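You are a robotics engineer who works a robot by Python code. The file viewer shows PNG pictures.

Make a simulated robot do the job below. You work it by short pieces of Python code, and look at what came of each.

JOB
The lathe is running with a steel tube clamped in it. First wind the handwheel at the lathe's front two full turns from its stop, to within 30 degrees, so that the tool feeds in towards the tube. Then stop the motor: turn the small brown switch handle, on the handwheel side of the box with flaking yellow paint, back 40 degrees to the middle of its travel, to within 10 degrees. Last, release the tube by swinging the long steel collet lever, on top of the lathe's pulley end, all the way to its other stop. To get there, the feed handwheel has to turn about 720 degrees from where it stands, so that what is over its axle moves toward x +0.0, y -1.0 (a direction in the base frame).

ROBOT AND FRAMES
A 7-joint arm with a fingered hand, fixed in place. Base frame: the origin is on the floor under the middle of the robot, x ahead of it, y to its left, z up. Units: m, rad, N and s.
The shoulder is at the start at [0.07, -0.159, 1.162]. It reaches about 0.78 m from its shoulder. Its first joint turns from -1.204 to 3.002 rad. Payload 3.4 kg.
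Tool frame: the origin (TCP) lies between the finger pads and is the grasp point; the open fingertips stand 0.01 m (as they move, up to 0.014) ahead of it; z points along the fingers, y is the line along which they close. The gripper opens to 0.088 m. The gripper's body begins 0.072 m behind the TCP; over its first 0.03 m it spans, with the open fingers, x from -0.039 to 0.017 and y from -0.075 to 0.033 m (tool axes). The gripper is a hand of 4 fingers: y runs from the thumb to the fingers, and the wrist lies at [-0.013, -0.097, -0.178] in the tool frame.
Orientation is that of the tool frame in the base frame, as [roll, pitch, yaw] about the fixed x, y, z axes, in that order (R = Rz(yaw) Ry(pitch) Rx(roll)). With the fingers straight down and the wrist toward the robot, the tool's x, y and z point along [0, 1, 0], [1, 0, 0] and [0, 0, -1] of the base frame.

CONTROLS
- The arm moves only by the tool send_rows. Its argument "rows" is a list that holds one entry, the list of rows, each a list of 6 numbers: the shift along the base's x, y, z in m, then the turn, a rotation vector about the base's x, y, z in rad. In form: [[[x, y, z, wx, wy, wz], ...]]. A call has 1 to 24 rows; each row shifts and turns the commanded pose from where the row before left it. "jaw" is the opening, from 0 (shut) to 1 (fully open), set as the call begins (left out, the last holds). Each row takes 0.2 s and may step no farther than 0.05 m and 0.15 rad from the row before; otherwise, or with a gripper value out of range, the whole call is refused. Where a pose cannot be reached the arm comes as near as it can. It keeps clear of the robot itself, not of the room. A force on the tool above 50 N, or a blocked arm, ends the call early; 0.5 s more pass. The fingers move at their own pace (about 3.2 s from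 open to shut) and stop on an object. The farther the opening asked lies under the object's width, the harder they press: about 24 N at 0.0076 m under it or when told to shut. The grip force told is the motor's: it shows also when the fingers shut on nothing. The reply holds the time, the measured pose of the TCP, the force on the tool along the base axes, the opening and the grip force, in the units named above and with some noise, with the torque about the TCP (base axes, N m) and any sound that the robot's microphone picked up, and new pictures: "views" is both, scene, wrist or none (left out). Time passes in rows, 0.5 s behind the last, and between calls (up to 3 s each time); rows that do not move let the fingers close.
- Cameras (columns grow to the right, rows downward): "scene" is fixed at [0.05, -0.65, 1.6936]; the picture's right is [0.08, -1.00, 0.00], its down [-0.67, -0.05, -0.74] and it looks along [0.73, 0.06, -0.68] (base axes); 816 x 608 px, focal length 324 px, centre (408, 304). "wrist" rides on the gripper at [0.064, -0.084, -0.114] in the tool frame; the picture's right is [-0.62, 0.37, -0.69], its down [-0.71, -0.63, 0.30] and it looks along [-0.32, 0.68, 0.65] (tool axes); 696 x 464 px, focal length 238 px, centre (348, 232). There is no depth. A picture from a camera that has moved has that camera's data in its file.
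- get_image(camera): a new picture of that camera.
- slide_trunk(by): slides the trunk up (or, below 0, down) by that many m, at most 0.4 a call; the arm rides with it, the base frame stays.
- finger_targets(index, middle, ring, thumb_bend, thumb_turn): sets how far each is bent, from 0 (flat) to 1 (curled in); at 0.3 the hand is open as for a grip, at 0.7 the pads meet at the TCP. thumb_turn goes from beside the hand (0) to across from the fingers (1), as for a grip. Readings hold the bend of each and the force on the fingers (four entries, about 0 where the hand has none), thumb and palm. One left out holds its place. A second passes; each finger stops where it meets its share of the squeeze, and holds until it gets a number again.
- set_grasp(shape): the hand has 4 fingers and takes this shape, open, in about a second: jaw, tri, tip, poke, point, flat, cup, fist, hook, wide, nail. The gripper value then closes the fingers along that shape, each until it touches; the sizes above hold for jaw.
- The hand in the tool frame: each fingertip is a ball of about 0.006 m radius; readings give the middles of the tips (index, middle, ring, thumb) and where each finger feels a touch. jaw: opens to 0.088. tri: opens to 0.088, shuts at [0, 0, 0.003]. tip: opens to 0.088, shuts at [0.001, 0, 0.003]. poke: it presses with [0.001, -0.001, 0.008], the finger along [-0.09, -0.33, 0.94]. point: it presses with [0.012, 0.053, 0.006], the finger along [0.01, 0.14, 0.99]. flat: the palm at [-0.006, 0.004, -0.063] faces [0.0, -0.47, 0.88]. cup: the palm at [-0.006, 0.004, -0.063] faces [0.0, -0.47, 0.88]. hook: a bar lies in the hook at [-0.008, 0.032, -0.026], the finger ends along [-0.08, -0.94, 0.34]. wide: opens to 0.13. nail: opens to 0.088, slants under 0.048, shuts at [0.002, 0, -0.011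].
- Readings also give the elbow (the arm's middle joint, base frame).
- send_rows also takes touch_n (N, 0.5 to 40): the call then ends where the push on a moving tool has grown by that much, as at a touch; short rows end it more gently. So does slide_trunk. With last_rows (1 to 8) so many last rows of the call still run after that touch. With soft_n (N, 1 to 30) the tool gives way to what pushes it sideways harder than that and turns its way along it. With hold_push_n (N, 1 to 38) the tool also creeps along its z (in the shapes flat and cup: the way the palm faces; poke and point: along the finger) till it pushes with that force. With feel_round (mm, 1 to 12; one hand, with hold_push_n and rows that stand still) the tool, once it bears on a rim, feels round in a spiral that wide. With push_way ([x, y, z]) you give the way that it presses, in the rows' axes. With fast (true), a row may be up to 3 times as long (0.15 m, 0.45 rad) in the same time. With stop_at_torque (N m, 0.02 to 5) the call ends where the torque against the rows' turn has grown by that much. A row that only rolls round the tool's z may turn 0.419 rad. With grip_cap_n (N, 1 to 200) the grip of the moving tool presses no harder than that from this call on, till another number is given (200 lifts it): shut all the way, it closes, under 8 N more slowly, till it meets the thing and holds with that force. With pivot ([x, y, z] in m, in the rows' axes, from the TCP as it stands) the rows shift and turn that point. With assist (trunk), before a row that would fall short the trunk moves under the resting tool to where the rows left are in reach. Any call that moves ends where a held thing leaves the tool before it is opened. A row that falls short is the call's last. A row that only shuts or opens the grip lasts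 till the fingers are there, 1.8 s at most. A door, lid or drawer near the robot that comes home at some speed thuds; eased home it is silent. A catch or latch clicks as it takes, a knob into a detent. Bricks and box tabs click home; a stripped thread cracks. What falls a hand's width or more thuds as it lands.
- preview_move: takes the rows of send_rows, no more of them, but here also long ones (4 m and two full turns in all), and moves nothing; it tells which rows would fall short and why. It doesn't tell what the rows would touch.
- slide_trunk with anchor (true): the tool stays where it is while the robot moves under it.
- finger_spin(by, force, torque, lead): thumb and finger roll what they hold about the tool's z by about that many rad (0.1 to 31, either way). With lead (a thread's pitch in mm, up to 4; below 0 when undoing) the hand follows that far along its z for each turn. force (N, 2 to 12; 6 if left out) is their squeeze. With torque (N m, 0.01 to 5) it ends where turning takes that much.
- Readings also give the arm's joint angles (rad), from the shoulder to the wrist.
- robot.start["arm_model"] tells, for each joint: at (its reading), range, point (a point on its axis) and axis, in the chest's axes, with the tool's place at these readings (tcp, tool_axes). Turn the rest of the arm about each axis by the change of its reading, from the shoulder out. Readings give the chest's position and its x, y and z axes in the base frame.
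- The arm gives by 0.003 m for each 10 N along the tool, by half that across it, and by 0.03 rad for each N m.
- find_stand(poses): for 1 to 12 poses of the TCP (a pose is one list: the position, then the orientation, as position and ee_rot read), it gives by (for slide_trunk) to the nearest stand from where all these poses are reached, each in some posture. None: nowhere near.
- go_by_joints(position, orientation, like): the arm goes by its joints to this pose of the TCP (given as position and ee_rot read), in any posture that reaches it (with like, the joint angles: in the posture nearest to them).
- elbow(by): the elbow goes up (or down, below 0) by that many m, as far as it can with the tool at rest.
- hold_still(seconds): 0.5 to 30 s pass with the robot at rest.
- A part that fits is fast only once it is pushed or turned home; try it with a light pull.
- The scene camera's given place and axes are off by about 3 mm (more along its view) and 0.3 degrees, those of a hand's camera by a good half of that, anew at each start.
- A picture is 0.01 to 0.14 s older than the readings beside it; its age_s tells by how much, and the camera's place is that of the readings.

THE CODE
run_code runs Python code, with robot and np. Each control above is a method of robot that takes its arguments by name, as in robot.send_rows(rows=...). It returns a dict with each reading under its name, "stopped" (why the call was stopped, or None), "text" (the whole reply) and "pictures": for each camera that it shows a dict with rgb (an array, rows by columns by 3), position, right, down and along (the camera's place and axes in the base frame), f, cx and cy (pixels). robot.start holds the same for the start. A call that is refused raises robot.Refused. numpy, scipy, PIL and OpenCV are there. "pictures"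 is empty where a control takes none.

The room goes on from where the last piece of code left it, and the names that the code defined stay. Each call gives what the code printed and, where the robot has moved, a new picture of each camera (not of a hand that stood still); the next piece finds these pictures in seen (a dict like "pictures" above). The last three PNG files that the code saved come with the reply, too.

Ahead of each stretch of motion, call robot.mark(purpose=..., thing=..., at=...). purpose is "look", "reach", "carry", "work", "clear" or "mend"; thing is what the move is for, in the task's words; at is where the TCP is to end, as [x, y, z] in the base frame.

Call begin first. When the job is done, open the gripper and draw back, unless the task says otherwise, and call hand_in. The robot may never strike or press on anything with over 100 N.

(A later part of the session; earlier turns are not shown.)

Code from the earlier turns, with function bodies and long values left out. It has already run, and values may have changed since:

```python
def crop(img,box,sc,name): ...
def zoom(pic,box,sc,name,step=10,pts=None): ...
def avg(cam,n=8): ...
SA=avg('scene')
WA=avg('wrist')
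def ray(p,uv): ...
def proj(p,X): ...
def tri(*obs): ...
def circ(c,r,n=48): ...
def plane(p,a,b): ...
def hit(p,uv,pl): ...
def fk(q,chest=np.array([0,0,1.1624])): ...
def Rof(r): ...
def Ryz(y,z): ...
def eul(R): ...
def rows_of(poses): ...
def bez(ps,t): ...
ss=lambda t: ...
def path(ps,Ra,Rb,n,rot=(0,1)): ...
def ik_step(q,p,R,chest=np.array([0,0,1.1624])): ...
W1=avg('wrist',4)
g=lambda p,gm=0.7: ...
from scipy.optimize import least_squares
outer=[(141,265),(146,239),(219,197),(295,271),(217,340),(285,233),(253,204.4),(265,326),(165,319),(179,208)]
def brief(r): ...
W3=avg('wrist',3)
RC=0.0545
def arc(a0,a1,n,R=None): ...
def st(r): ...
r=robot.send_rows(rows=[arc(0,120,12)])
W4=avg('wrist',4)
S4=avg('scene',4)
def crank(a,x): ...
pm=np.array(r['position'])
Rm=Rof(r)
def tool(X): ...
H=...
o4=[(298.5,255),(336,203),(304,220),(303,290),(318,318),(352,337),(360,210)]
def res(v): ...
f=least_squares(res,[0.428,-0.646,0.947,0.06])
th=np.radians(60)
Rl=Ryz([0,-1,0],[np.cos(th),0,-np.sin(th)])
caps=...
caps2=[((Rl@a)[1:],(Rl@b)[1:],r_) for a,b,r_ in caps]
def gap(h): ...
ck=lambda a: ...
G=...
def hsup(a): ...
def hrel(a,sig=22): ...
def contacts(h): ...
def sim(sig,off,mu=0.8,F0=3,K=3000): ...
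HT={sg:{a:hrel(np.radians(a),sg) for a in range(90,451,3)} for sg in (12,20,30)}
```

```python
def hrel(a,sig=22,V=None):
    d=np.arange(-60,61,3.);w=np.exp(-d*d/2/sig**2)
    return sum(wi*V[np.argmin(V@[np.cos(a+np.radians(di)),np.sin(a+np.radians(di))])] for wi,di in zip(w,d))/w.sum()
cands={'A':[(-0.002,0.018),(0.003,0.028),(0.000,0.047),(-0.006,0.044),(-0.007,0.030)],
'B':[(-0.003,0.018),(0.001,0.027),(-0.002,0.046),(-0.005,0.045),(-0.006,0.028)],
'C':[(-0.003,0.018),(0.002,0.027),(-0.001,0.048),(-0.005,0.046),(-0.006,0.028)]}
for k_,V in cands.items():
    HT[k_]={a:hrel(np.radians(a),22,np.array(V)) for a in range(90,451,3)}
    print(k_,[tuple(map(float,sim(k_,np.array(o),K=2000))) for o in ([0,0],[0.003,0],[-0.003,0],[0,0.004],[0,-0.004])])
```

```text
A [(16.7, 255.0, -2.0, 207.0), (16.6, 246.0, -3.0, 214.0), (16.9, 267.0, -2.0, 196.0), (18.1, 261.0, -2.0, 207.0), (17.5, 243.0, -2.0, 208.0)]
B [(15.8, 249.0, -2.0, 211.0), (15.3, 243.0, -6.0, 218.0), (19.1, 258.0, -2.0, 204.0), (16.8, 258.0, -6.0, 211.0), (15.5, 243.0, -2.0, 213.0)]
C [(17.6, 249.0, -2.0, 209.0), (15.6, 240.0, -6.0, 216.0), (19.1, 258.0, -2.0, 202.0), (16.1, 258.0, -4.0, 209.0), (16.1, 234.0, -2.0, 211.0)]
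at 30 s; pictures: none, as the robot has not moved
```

```python
def hrel(a,sig=18,lagd=8):
    d=np.arange(-60,61,3.);w=np.exp(-d*d/2/sig**2)
    return sum(wi*hsup(a+np.radians(di-lagd)) for wi,di in zip(w,d))/w.sum()
C2=np.array([-0.646,0.948]);XL=0.402
def hand(a): a=np.radians(a);return np.r_[XL,C2+ck(a)-hrel(a)]
cmd=np.array([0.394,-0.598,0.9778]);Rcmd=Rof(r)
tgt=hand(91)+[0,0,-0.005];print(tgt)
pa=path([cmd,tgt],Rcmd,Rl,12)
full=[pa[0],pa[6],pa[12]]+[(hand(a),Rl) for a in range(120,451,30)]
pv=robot.preview_move(rows=[rows_of(full)]);print(pv['text'])
if 'every row is in reach' in pv['text']:
    robot.mark(purpose="mend",thing="handwheel's crank handle",at=tgt.tolist())
    r=robot.send_rows(rows=[rows_of(pa)],jaw=0.33);brief(r)
    cmd=tgt;Rcmd=Rl
    if r['stopped'] is None and np.linalg.norm(r['ft_force'])<3:
        r=robot.send_rows(rows=[[[0]*6]],jaw=0.0);brief(r)
    W5=avg('wrist',3);S5=avg('scene',3)
    zoom(g(W5),(220,130,500,370),4,'a.png',step=20);zoom(g(S5),(345,385,455,490),9,'b.png')
```

```text
[ 0.402  -0.5895  0.9264]
every row is in reach
fingertips at the last pose, as now bent (base frame): [[0.408, -0.596, 0.93], [0.393, -0.595, 0.923], [0.381, -0.595, 0.918], [0.4, -0.592, 0.93]]
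{'stopped': None, 't': 36.1, 'position': [0.4017, -0.5891, 0.9256], 'ee_rot': [-3.139, -0.525, 0.0], 'ft_force': [-0.2, -0.5, 0.8], 'torque': [0.02, 0.0, -0.02], 'grip_width': 0.0293, 'gripper_force': 0.1, 'shape': 'jaw', 'bend': [0.57, 0.57, 0.57, 0.57, 1.0], 'finger forces': [0.0, 0.0, 0.0, 0.0, 0.0, 0.0], 'fingertips': [[0.0059, 0.021, 0.0029], [-0.0091, 0.0192, 0.003], [-0.0228, 0.021, 0.0], [0.0003, -0.0223, 0.0034]], 'joint angles': [2.358, 0.555, -0.794, 1.738, -0.367, 0.332, 1.34], 'elbow': [0.2414, -0.323, 1.3079], "joints allow a turn about the tool's z of": [2.269, -2.618], 'chest position': [0.0001, -0.0015, 1.1627]}
{'stopped': None, 't': 38.1, 'position': [0.4002, -0.5877, 0.9247], 'ee_rot': [-3.136, -0.523, -0.001], 'ft_force': [0.3, 0.7, 0.9], 'mean force': [-0.12, -0.36, -0.12], 'torque': [0.01, -0.03, 0.0], 'grip_width': 0.0001, 'gripper_force': 16.2, 'shape': 'jaw', 'bend': [0.7, 0.71, 0.71, 0.7, 1.0], 'finger forces': [1.5, 0.1, 0.0, 0.1, 2.3, 0.0], 'fingertips': [[0.0052, 0.0064, 0.0034], [-0.0099, 0.0017, 0.0017], [-0.0235, 0.0001, 0.0008], [-0.0009, 0.0008, 0.001]], 'touch': [[0.0074, 0.0114, -0.0194], None, None, [0.0019, -0.0033, -0.0208]], 'joint angles': [2.358, 0.555, -0.792, 1.738, -0.367, 0.33, 1.34], 'elbow': [0.2439, -0.321, 1.3099], "joints allow a turn about the tool's z of": [2.269, -2.618], 'chest position': [0.0003, -0.0016, 1.1626]}
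at 39 s; pictures: scene, wrist, a.png, b.png
```

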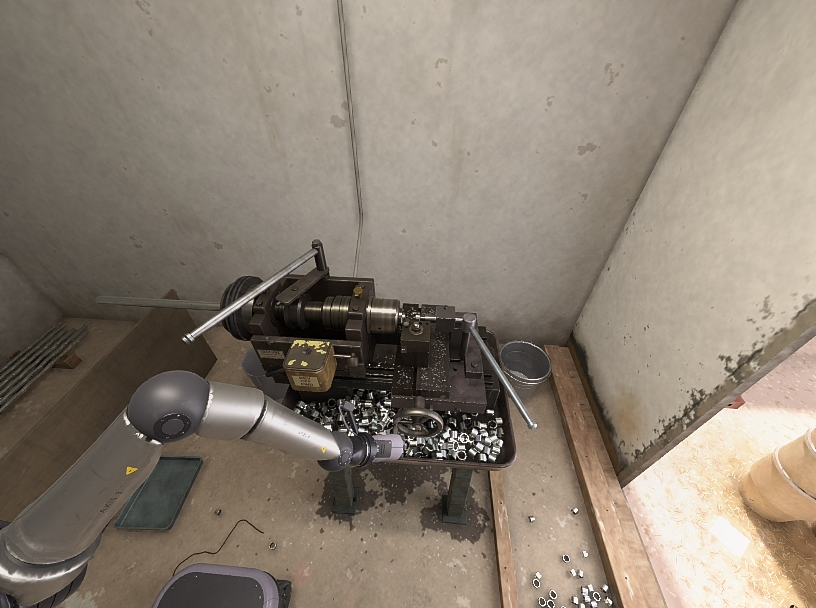

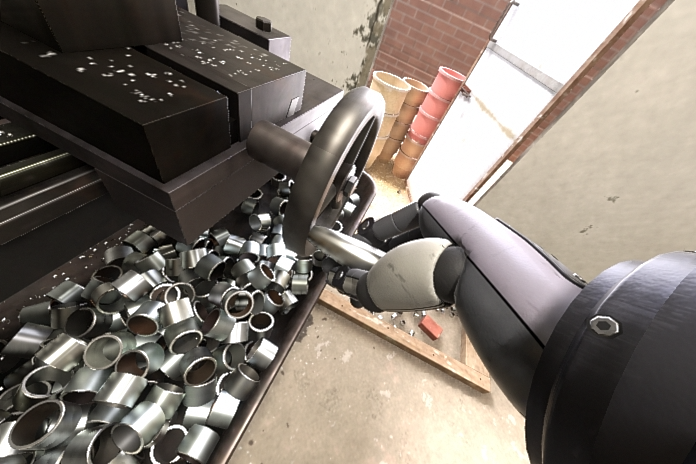

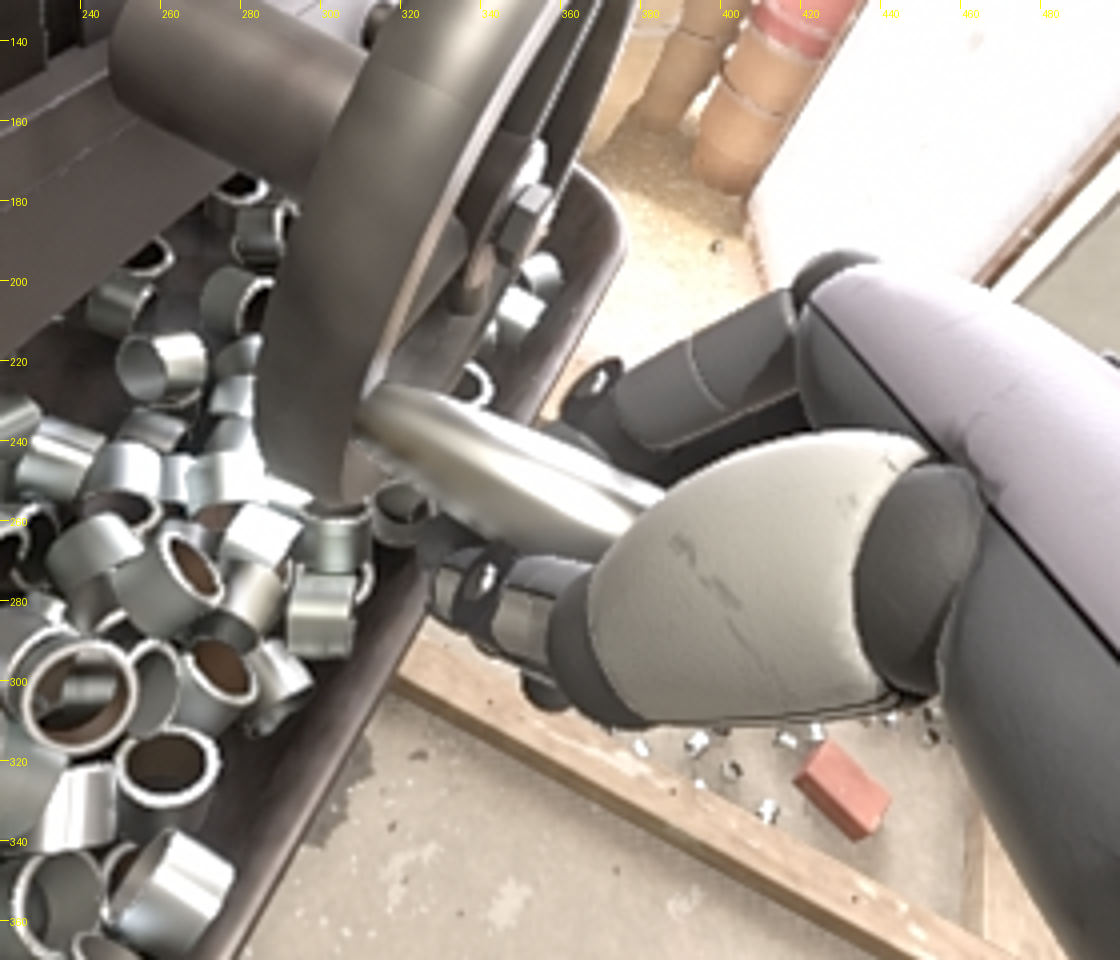

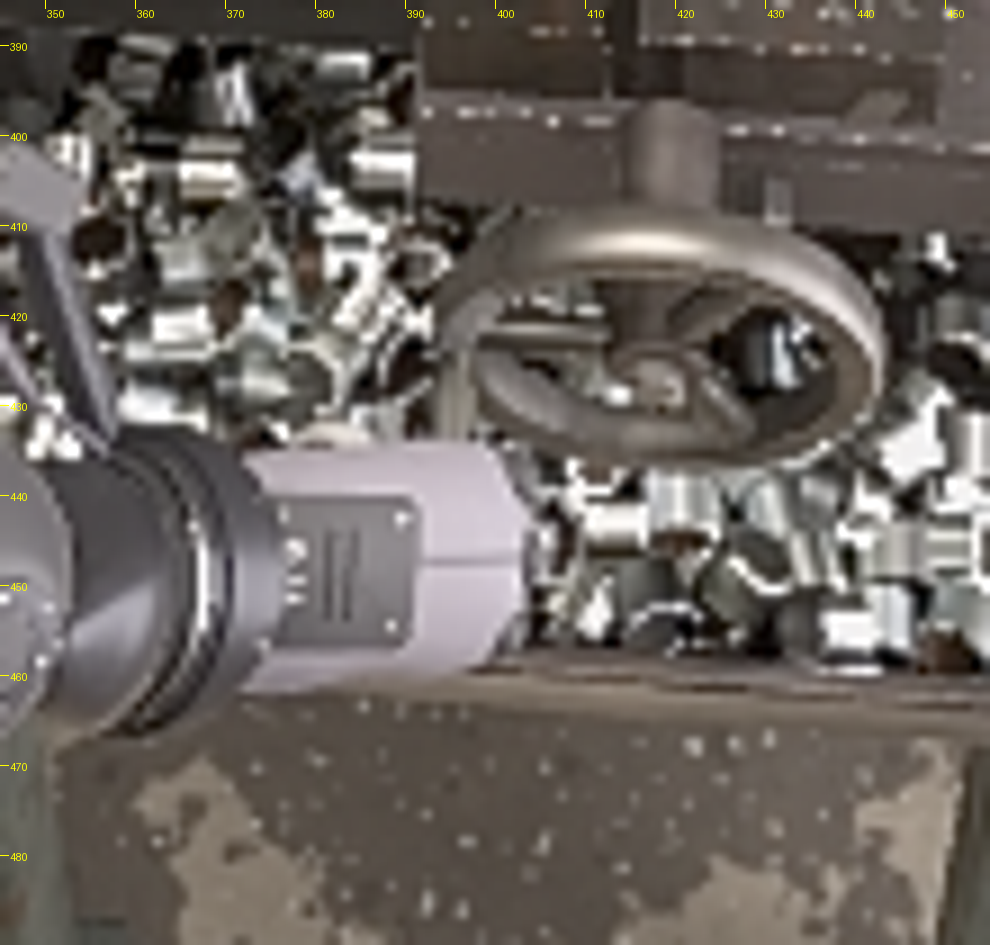

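```python
print('nut',tri((W1,(237,261.5)),(W5,(353,186))),'base',tri((W4,(327,317)),(W5,(312,231))))
caps[4]=((0,-0.022,-0.038),(0,-0.0075,-0.013),0.007);caps[1]=((0.005,0.0225,-0.029),(0.005,0.014,-0.009),0.0065)
caps2=[((Rl@a)[1:],(Rl@b)[1:],r_) for a,b,r_ in caps]
G=np.array([[y,z] for y in np.arange(-0.014,0.0141,0.0005) for z in np.arange(0.0215,0.055,0.0005) if gap(np.array([y,z]))[0]>0])
def wind(a0,a1,n,**kw):
    global cmd,r
    ps=[cmd]+[hand(a) for a in np.linspace(a0,a1,n+1)[1:]]
    r=robot.send_rows(rows=[rows_of([(p,Rl) for p in ps])],**kw)
    cmd=ps[-1] if r['stopped'] is None else np.array(r['position'])
    print('cmd',cmd);brief(r)
robot.mark(purpose="work",thing="feed handwheel",at=hand(720).tolist())
wind(91,260,17)
W6=avg('wrist',2);S6=avg('scene',3)
pts=np.array([crank(a,x) for a in (250,260,270) for x in (0.428,0.369)])
zoom(g(W6),(200,130,500,400),4,'a.png',step=20,pts=proj(W6,pts));zoom(g(S6),(365,385,475,490),9,'b.png',pts=proj(S6,pts))
```

```text
nut (array([ 0.4198, -0.6467,  0.9489]), [array([-0.4, -2.8]), array([-1.9,  2.6])]) base (array([ 0.4242, -0.5925,  0.9482]), [array([-0.1, -1.7]), array([-1. ,  1.9])])
cmd [ 0.402  -0.7036  0.907 ]
{'stopped': None, 't': 42.9, 'position': [0.4021, -0.704, 0.9052], 'ee_rot': [3.138, -0.522, 0.002], 'ft_force': [-0.4, 4.3, 2.1], 'torque': [-0.16, 0.04, -0.13], 'grip_width': 0.0001, 'gripper_force': 2.5, 'shape': 'jaw', 'bend': [0.69, 0.71, 0.71, 0.7, 1.0], 'finger forces': [0.0, 0.1, 0.1, 0.0, 3.9, 0.1], 'fingertips': [[0.0049, 0.0075, 0.0034], [-0.0099, 0.0026, 0.0029], [-0.0235, 0.0001, 0.0008], [-0.0003, -0.0013, 0.0016]], 'touch': [None, None, None, [0.0046, -0.0129, -0.0569]], 'joint angles': [2.344, 1.049, -0.541, 1.122, -0.614, -0.01, 1.173], 'elbow': [0.1784, -0.4115, 1.2355], "joints allow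 a turn about the tool's z of": [0.873, -0.349], 'chest position': [-0.0003, -0.001, 1.1627]}
at 44 s; pictures: scene, wrist, a.png, b.png
```

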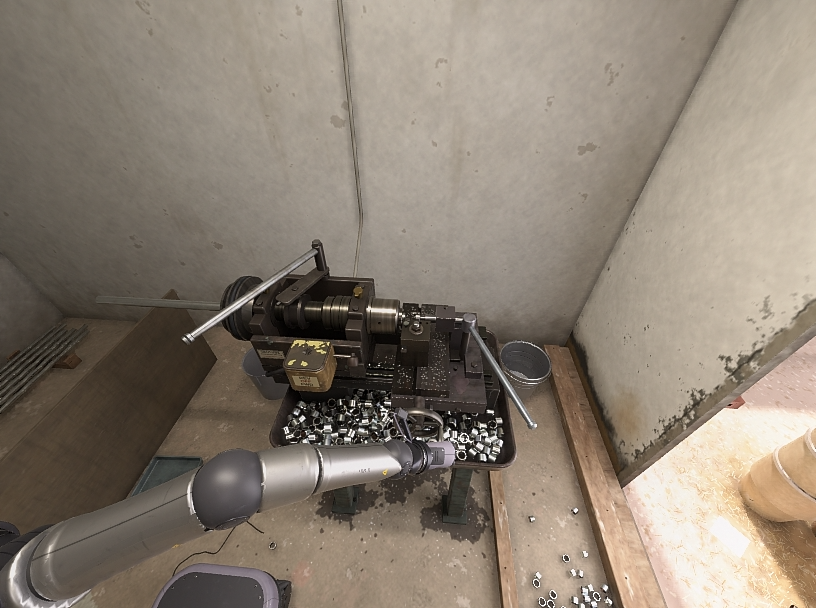

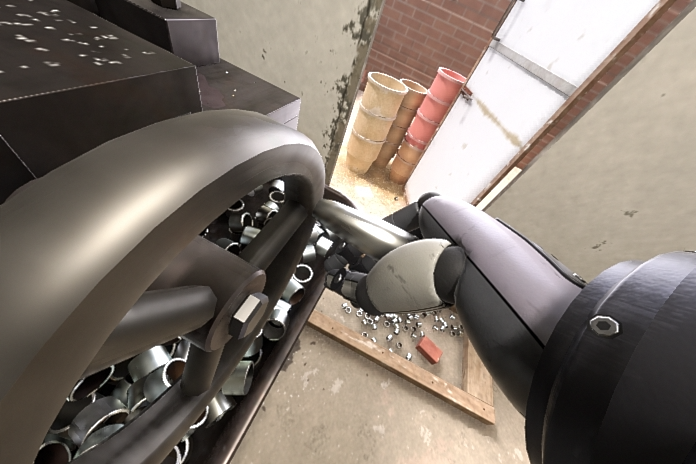

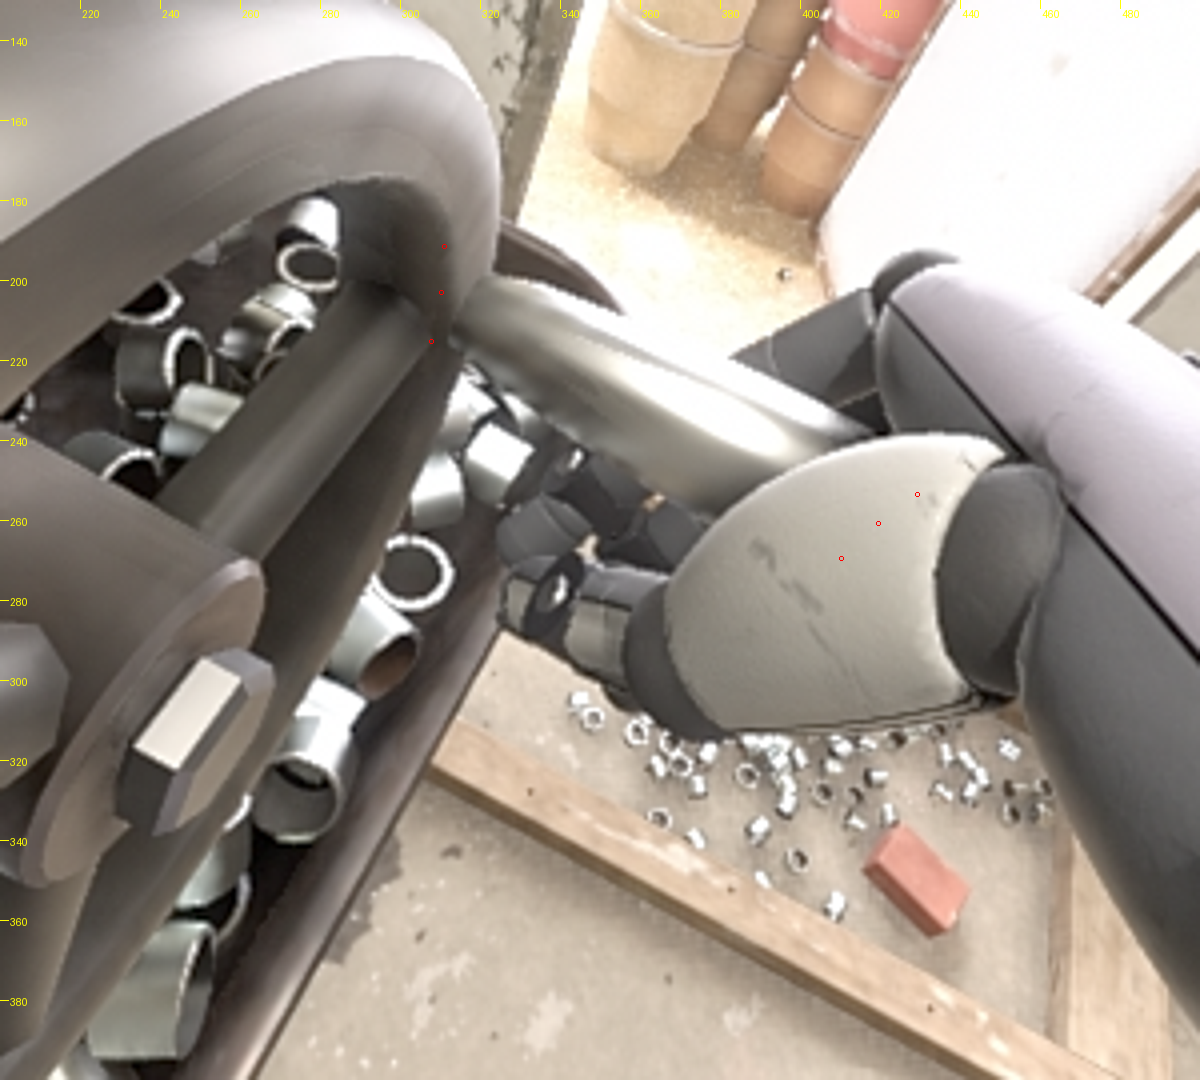

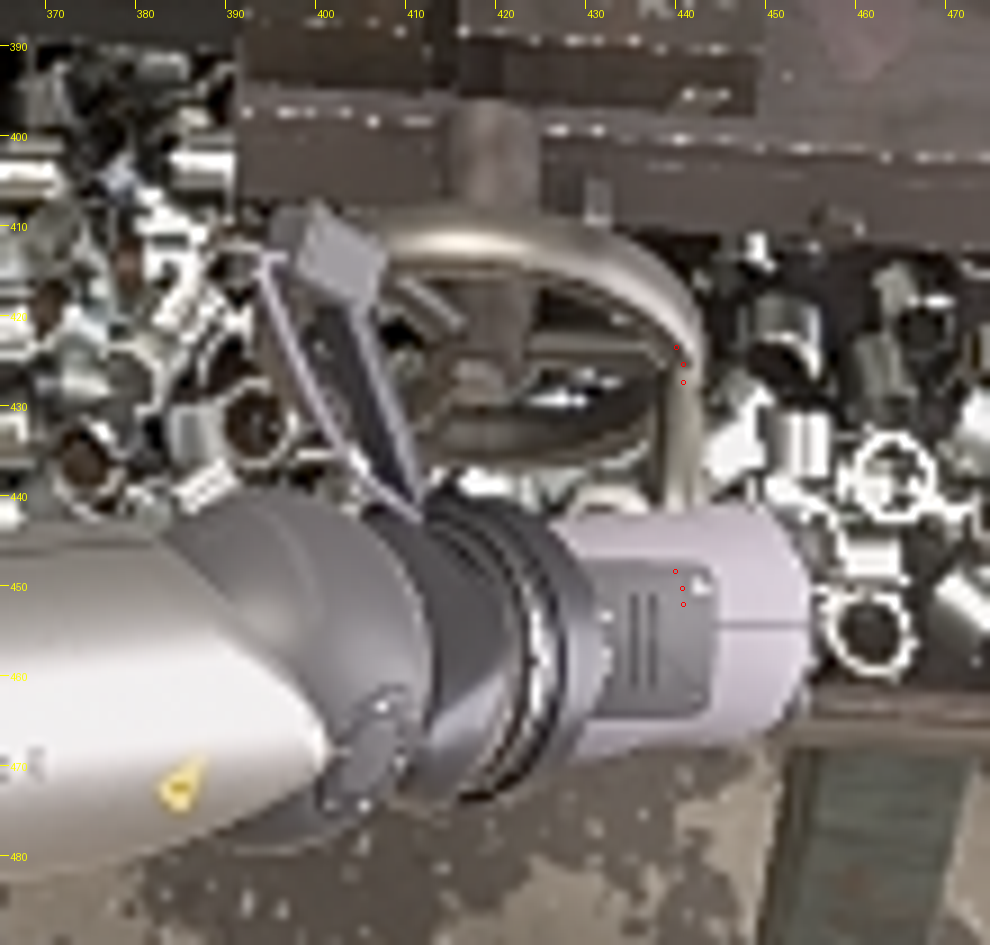

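```python
wind(260,490,23)
W7=avg('wrist',2);S7=avg('scene',3)
pts=np.array([crank(a,x) for a in (120,130,140) for x in (0.424,0.369)])
zoom(g(W7),(200,130,500,400),3,'a.png',step=20,pts=proj(W7,pts));zoom(g(S7),(365,375,475,470),7,'b.png',pts=proj(S7,pts))
```

```text
cmd [ 0.402  -0.6022  0.9607]
{'stopped': None, 't': 51.7, 'position': [0.4044, -0.5995, 0.9595], 'ee_rot': [3.139, -0.527, 0.006], 'ft_force': [-0.1, 5.4, -1.6], 'torque': [-0.06, 0.0, -0.03], 'grip_width': 0.0001, 'gripper_force': 15.5, 'shape': 'jaw', 'bend': [0.7, 0.72, 0.71, 0.7, 1.0], 'finger forces': [1.1, 0.0, 0.0, 0.0, 5.3, 0.1], 'fingertips': [[0.0069, 0.0061, 0.0026], [-0.0082, 0.001, 0.002], [-0.0235, 0.0001, 0.0008], [0.0005, 0.0009, 0.0004]], 'touch': [[0.0083, 0.0124, -0.0182], None, None, [0.0015, -0.0033, -0.0209]], 'joint angles': [2.492, 0.574, -0.826, 1.707, -0.394, 0.223, 1.278], 'elbow': [0.2211, -0.3279, 1.3303], "joints allow a turn about the tool's z of": [1.92, -2.443], 'chest position': [0.0006, -0.0012, 1.1608]}
at 52 s; pictures: scene, wrist, a.png, b.png
```

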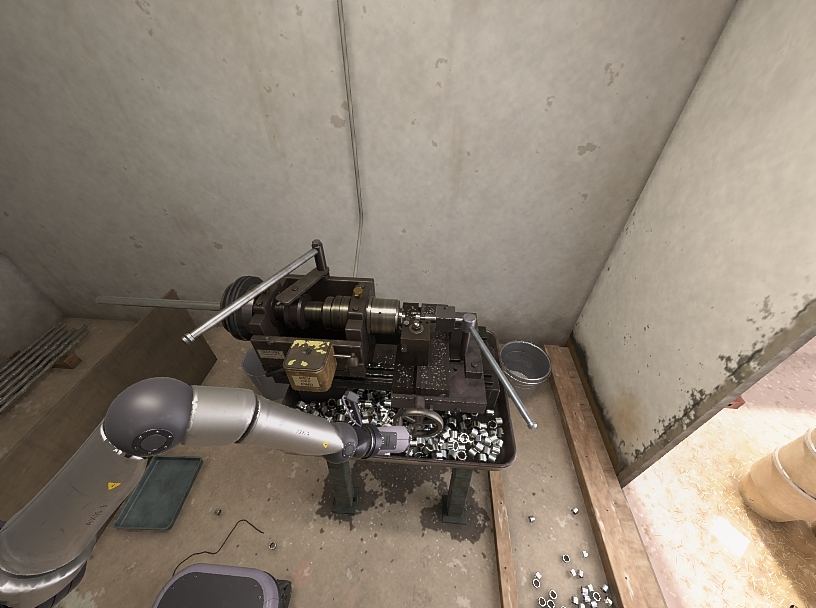

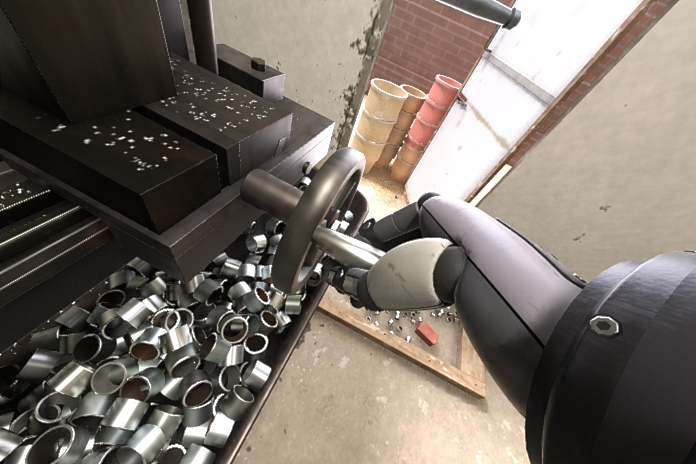

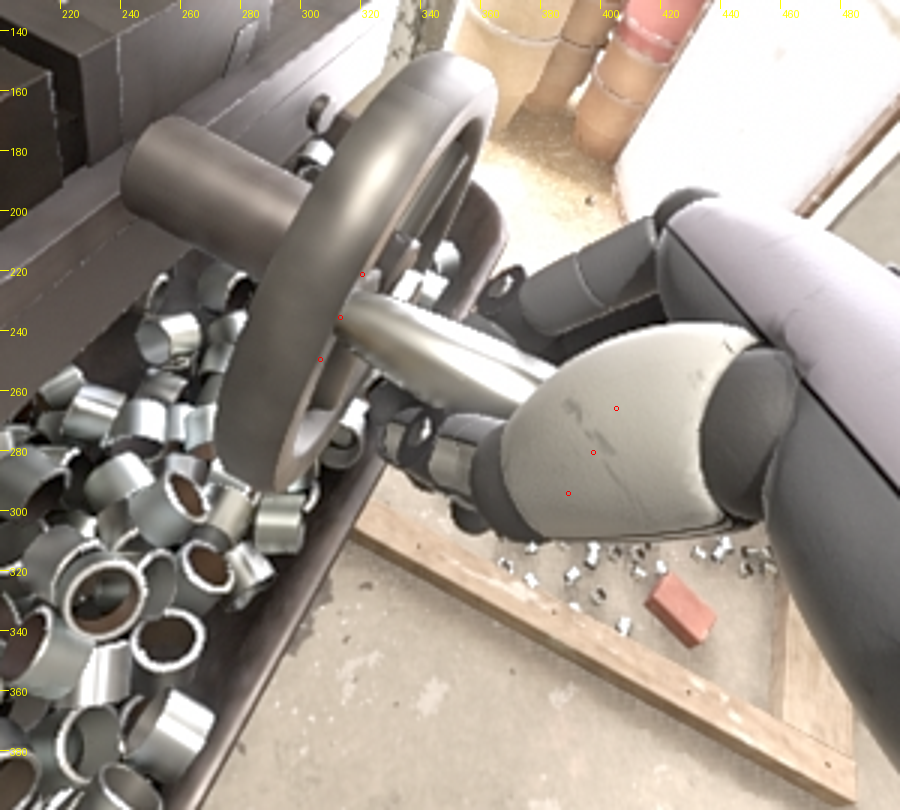

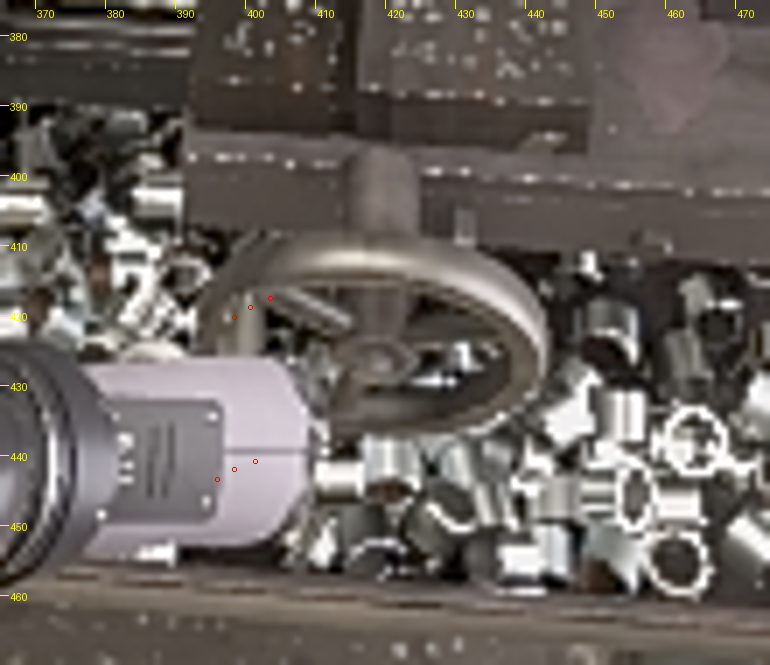

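```python
wind(490,720,23)
W8=avg('wrist',2);S8=avg('scene',3)
pts=np.array([crank(a,x) for a in (-10,0,10) for x in (0.424,0.369)])
zoom(g(W8),(200,130,500,400),3,'a.png',step=20,pts=proj(W8,pts));zoom(g(S8),(365,375,475,470),7,'b.png',pts=proj(S8,pts))
```

```text
cmd [ 0.402  -0.6373  0.8531]
{'stopped': None, 't': 60.5, 'position': [0.4017, -0.6368, 0.8492], 'ee_rot': [-3.135, -0.525, 0.0], 'ft_force': [-0.4, -2.2, -1.1], 'torque': [0.17, -0.04, 0.04], 'grip_width': 0.0001, 'gripper_force': 2.9, 'shape': 'jaw', 'bend': [0.68, 0.71, 0.71, 0.7, 1.0], 'finger forces': [2.7, 0.0, 0.0, 0.0, 0.1, 0.1], 'fingertips': [[0.0049, 0.0076, 0.0031], [-0.0089, 0.0032, 0.0036], [-0.0235, 0.0001, 0.0008], [0.0002, -0.0004, 0.0008]], 'touch': [[0.0081, 0.0173, -0.046], None, None, None], 'joint angles': [2.108, 0.815, -0.6, 1.407, -0.375, 0.302, 1.272], 'elbow': [0.2351, -0.3707, 1.234], "joints allow a turn about the tool's z of": [1.396, -1.745], 'chest position': [0.0013, -0.0033, 1.1625]}
at 61 s; pictures: scene, wrist, a.png, b.png
```

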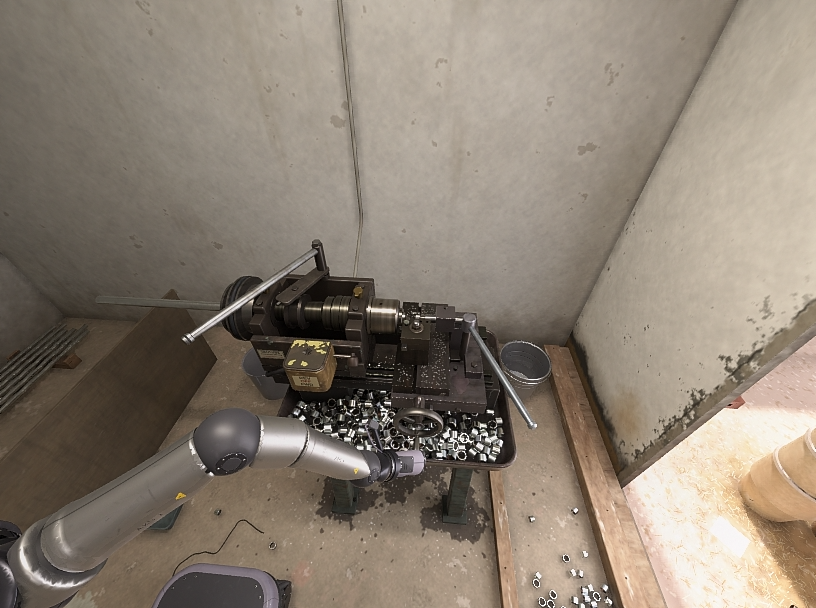

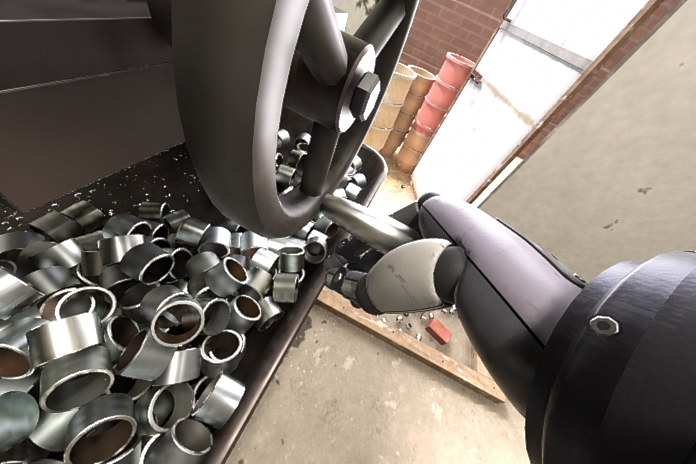

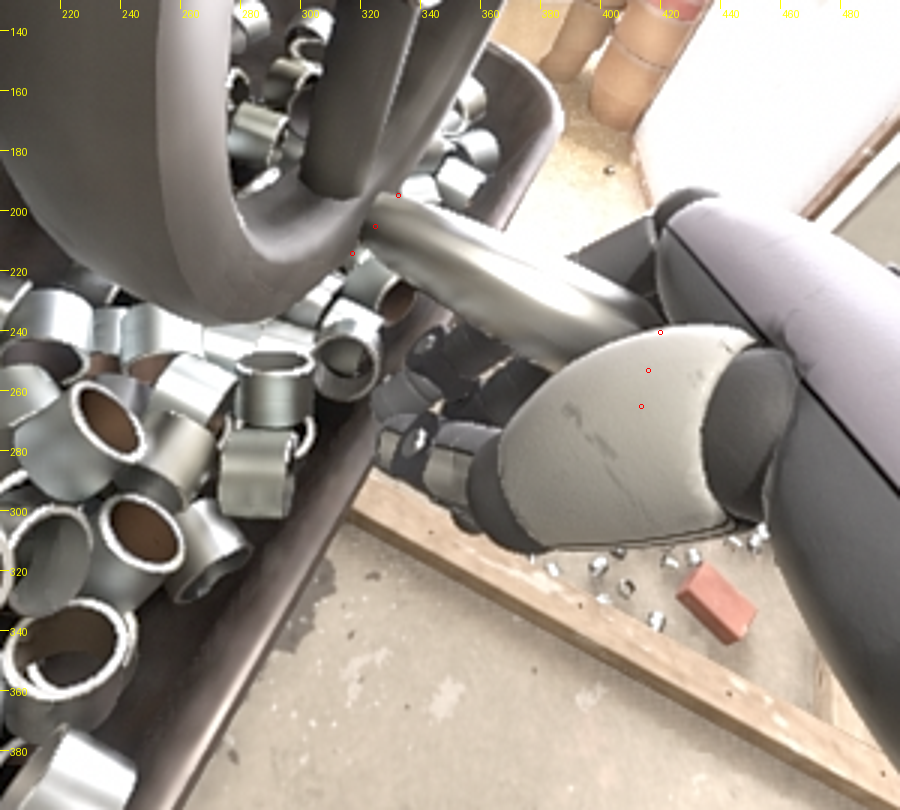

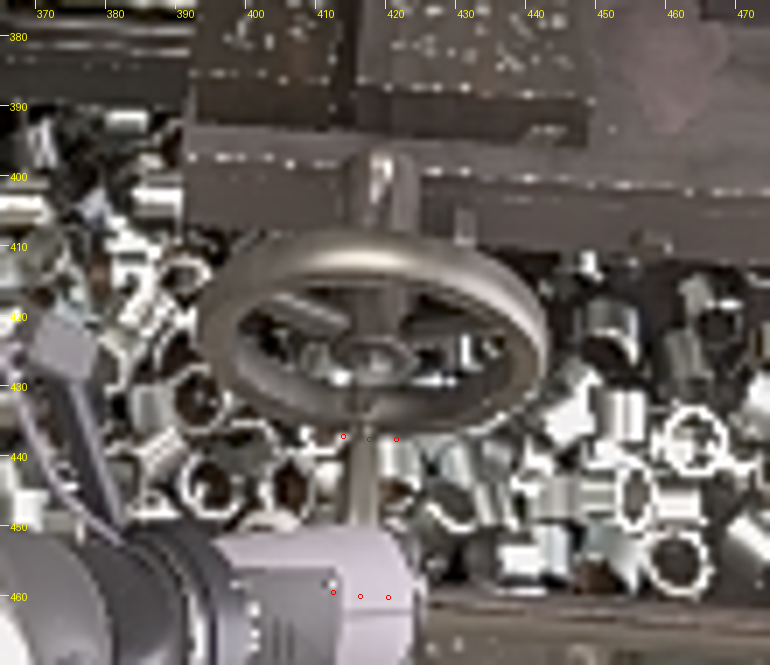

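```python
print('face',tri((SA,(352.7,365.5)),(W4,(48.3,430.8))),tri((SA,(352.7,365.5)),(WA,(277.8,299.8)),(W4,(48.3,430.8))))
face=[(20.8,449),(73.7,416),(65,409),(30,454.5),(50,413.5),(33,427.5),(68,430),(52,445),(24,440),(41,451.5)]
def knobring(cf,phi,rad,back=0,n=200):
    ax=np.array([-np.cos(phi),0,-np.sin(phi)]);u=np.array([0,1.,0]);v=np.cross(ax,u)
    a=np.linspace(0,2*np.pi,n,endpoint=False)[:,None]
    return np.array(cf)-back*ax+rad*(np.cos(a)*u+np.sin(a)*v)
def res(v):
    ax=np.array([-np.cos(v[3]),0,-np.sin(v[3])])
    e=[(np.linalg.norm(hit(W4,u,(v[:3],ax))-v[:3])-v[4])*2000 for u in face]
    return np.r_[e,proj(SA,v[:3])-(352.7,365.7)]
f=least_squares(res,[0.533,-0.473,1.022,0.7,0.01]);print(f.x,np.degrees(f.x[3]),f.fun.round(2))
KF=f.x[:3];phi=f.x[3];ax=np.array([-np.cos(phi),0,-np.sin(phi)])
pts=np.vstack([knobring(KF,phi,f.x[4],0,16)]+[KF-ax*d for d in (0,0.01,0.02,0.03,0.04)])
zoom(g(SA),(325,335,375,385),16,'a.png',pts=proj(SA,pts));zoom(g(WA),(260,268,310,318),16,'b.png',pts=proj(WA,pts));zoom(g(W4),(0,364,120,464),8,'c.png',pts=proj(W4,pts))
```

```text
face (array([ 0.5396, -0.4706,  1.0201]), [array([-0.1,  0. ]), array([ 0.6, -0.4])]) (array([ 0.5357, -0.4727,  1.0222]), [array([0.3, 0.8]), array([-0.6, -1.1]), array([ 0.3, -4.3])])
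[ 0.5389 -0.4707  1.0196  0.6629  0.0112] 37.98058374731543 [-0.28 -1.33  0.87  0.74  1.8  -0.78 -0.83  0.33 -1.54  1.03 -0.09  0.14]
at 61 s; pictures: a.png, b.png, c.png
```

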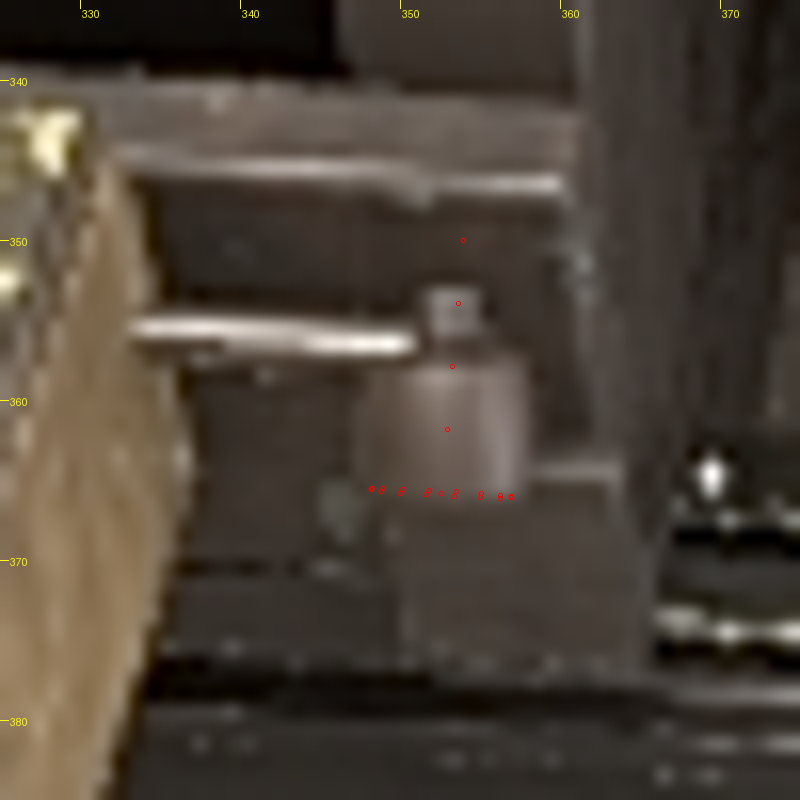

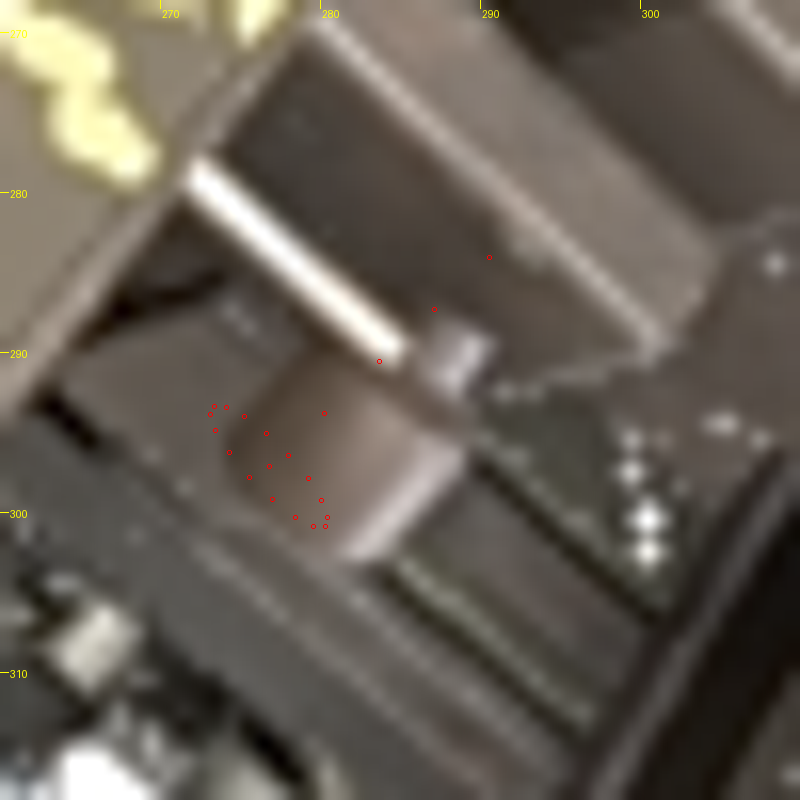

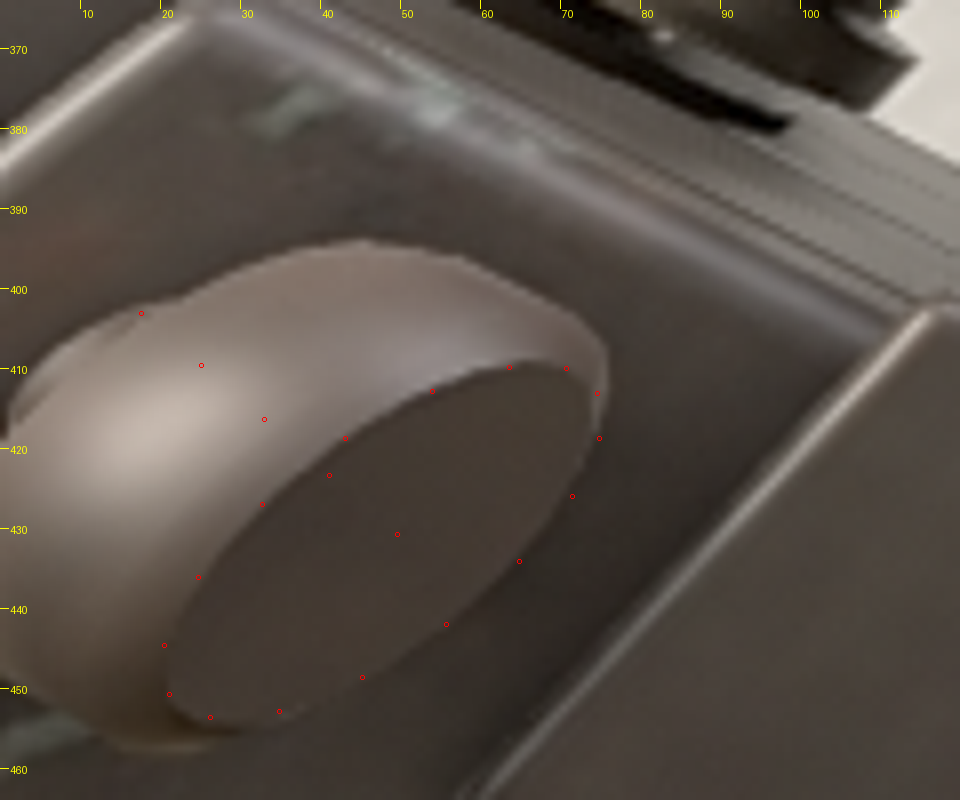

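```python
def Rp(deg): t=np.radians(deg);return Ryz([0,-1,0],[np.cos(t),0,-np.sin(t)])
Rs=Rp(-22)
gp=np.array([0.545,-0.471,1.026])-Rs@[-0.001,0,0.003]
pre=gp-0.04*Rs[:,2]+[0,-0.003,0]
out=np.array([0.338,-0.641,0.862])
pa1=path([cmd,[0.38,-0.641,0.858],out],Rl,Rl,6)
pa2=path([out,[0.31,-0.60,0.92],[0.37,-0.48,0.965],pre],Rl,Rs,17,rot=(0,0.92))
q=r['joint angles']
for i,(p,R) in enumerate(pa1+pa2):
    q,e=ik_step(q,p,R)
    if i%3==0: print(p,q.round(2),'elb',fk(q)[2][3],'wr',fk(q)[2][5],'cam',p+R@[0.064,-0.084,-0.114])
pv=robot.preview_move(rows=[rows_of(pa1)+rows_of(pa2)]);print(pv['text'])
if 'every row is in reach' in pv['text']:
    robot.mark(purpose="clear",thing="feed handwheel",at=out.tolist())
    r=robot.send_rows(rows=[rows_of(pa1)],jaw=0.46);brief(r)
    if r['stopped'] is None and np.linalg.norm(r['ft_force'])<3:
        robot.mark(purpose="reach",thing="brown switch handle",at=gp.tolist())
        r=robot.send_rows(rows=[rows_of(pa2)]);brief(r);cmd=pre;Rcmd=Rs
        W9=avg('wrist',4);S9=avg('scene',4)
        pts=np.vstack([knobring(KF,phi,0.011,0,16)]+[KF-ax*d for d in (0,0.01,0.02,0.03)])
        zoom(g(W9),(200,160,420,360),5,'a.png',pts=proj(W9,pts));zoom(g(S9),(275,330,455,470),7,'b.png',pts=proj(S9,pts))
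```

```text
[ 0.402  -0.6373  0.8531] [ 2.1   0.82 -0.59  1.39 -0.38  0.29  1.27] elb [ 0.236  -0.3729  1.2329] wr [ 0.3021 -0.5405  1.0009] cam [ 0.4004 -0.5533  0.9838]
[ 0.3702 -0.6403  0.8584] [ 2.21  0.86 -0.68  1.47 -0.44  0.34  1.26] elb [ 0.218  -0.3814  1.2455] wr [ 0.2703 -0.5435  1.0061] cam [ 0.3686 -0.5563  0.9891]
[ 0.338 -0.641  0.862] [ 2.31  0.89 -0.78  1.55 -0.5   0.4   1.26] elb [ 0.201  -0.388   1.2557] wr [ 0.2381 -0.5442  1.0097] cam [ 0.3364 -0.557   0.9927]
[ 0.3343 -0.634   0.8709] [ 2.38  0.9  -0.83  1.61 -0.52  0.48  1.27] elb [ 0.1919 -0.3896  1.2637] wr [ 0.2252 -0.5372  1.012 ] cam [ 0.3244 -0.55    1.0013]
[ 0.3342 -0.5948  0.9061] [ 2.58  0.91 -0.96  1.84 -0.56  0.81  1.32] elb [ 0.1657 -0.3921  1.2842] wr [ 0.1902 -0.4979  1.0113] cam [ 0.2885 -0.5108  1.0285]
[ 0.3661 -0.5375  0.9457] [ 2.7   1.   -0.91  2.01 -0.55  1.2   1.31] elb [ 0.1422 -0.405   1.2745] wr [ 0.1927 -0.4406  0.9874] cam [ 0.2768 -0.4535  1.0411]
[ 0.4242 -0.4937  0.9794] [ 2.72  1.27 -0.63  1.96 -0.61  1.42  1.19] elb [ 0.1179 -0.4296  1.2137] wr [ 0.248  -0.3968  0.9524] cam [ 0.3054 -0.4097  1.0339]
[ 0.4806 -0.4764  1.0023] [ 2.83  1.79 -0.29  1.78 -0.94  1.24  0.92] elb [ 0.0745 -0.4286  1.0892] wr [ 0.3171 -0.3795  0.9311] cam [ 0.3518 -0.3924  1.0246]
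[ 0.5048 -0.474   1.0108] [ 2.97  1.95 -0.27  1.7  -1.03  1.12  0.84] elb [ 0.0776 -0.4144  1.0492] wr [ 0.3445 -0.3772  0.9324] cam [ 0.3751 -0.39    1.0275]
every row is in reach
fingertips at the last pose, as now bent (base frame): [[0.505, -0.482, 1.015], [0.51, -0.477, 1.002], [0.513, -0.474, 0.989], [0.505, -0.474, 1.01]]
{'stopped': None, 't': 66.0, 'position': [0.3365, -0.6411, 0.8601], 'ee_rot': [-3.138, -0.525, 0.002], 'ft_force': [0.0, 0.2, -0.5], 'torque': [-0.01, 0.03, 0.0], 'grip_width': 0.0392, 'gripper_force': 0.1, 'shape': 'jaw', 'bend': [0.51, 0.51, 0.52, 0.53, 1.0], 'finger forces': [0.0, 0.0, 0.0, 0.1, 0.0, 0.1], 'fingertips': [[0.0049, 0.0267, 0.004], [-0.0092, 0.0261, 0.0031], [-0.0235, 0.0258, -0.0002], [0.0001, -0.0271, 0.0028]], 'joint angles': [2.318, 0.887, -0.791, 1.571, -0.494, 0.415, 1.25], 'elbow': [0.2025, -0.3918, 1.2571], "joints allow a turn about the tool's z of": [1.92, -1.92], 'chest position': [0.0008, -0.0027, 1.1622]}
{'stopped': None, 't': 69.9, 'position': [0.5036, -0.4737, 1.009], 'ee_rot': [0.007, -1.189, 3.133], 'ft_force': [-0.7, -0.6, 0.6], 'torque': [0.01, -0.03, 0.01], 'grip_width': 0.0392, 'gripper_force': 0.1, 'shape': 'jaw', 'bend': [0.51, 0.51, 0.52, 0.53, 1.0], 'finger forces': [0.0, 0.0, 0.1, 0.0, 0.0, 0.1], 'fingertips': [[0.0049, 0.0267, 0.004], [-0.0092, 0.0261, 0.0031], [-0.0235, 0.0258, -0.0002], [0.0001, -0.0271, 0.0028]], 'joint angles': [2.925, 2.028, -0.169, 1.707, -1.08, 1.065, 0.792], 'elbow': [0.0709, -0.4089, 1.0318], "joints allow a turn about the tool's z of": [4.014, -0.175], 'chest position': [0.0004, -0.0012, 1.1634]}
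at 71 s; pictures: scene, wrist, a.png, b.png
```

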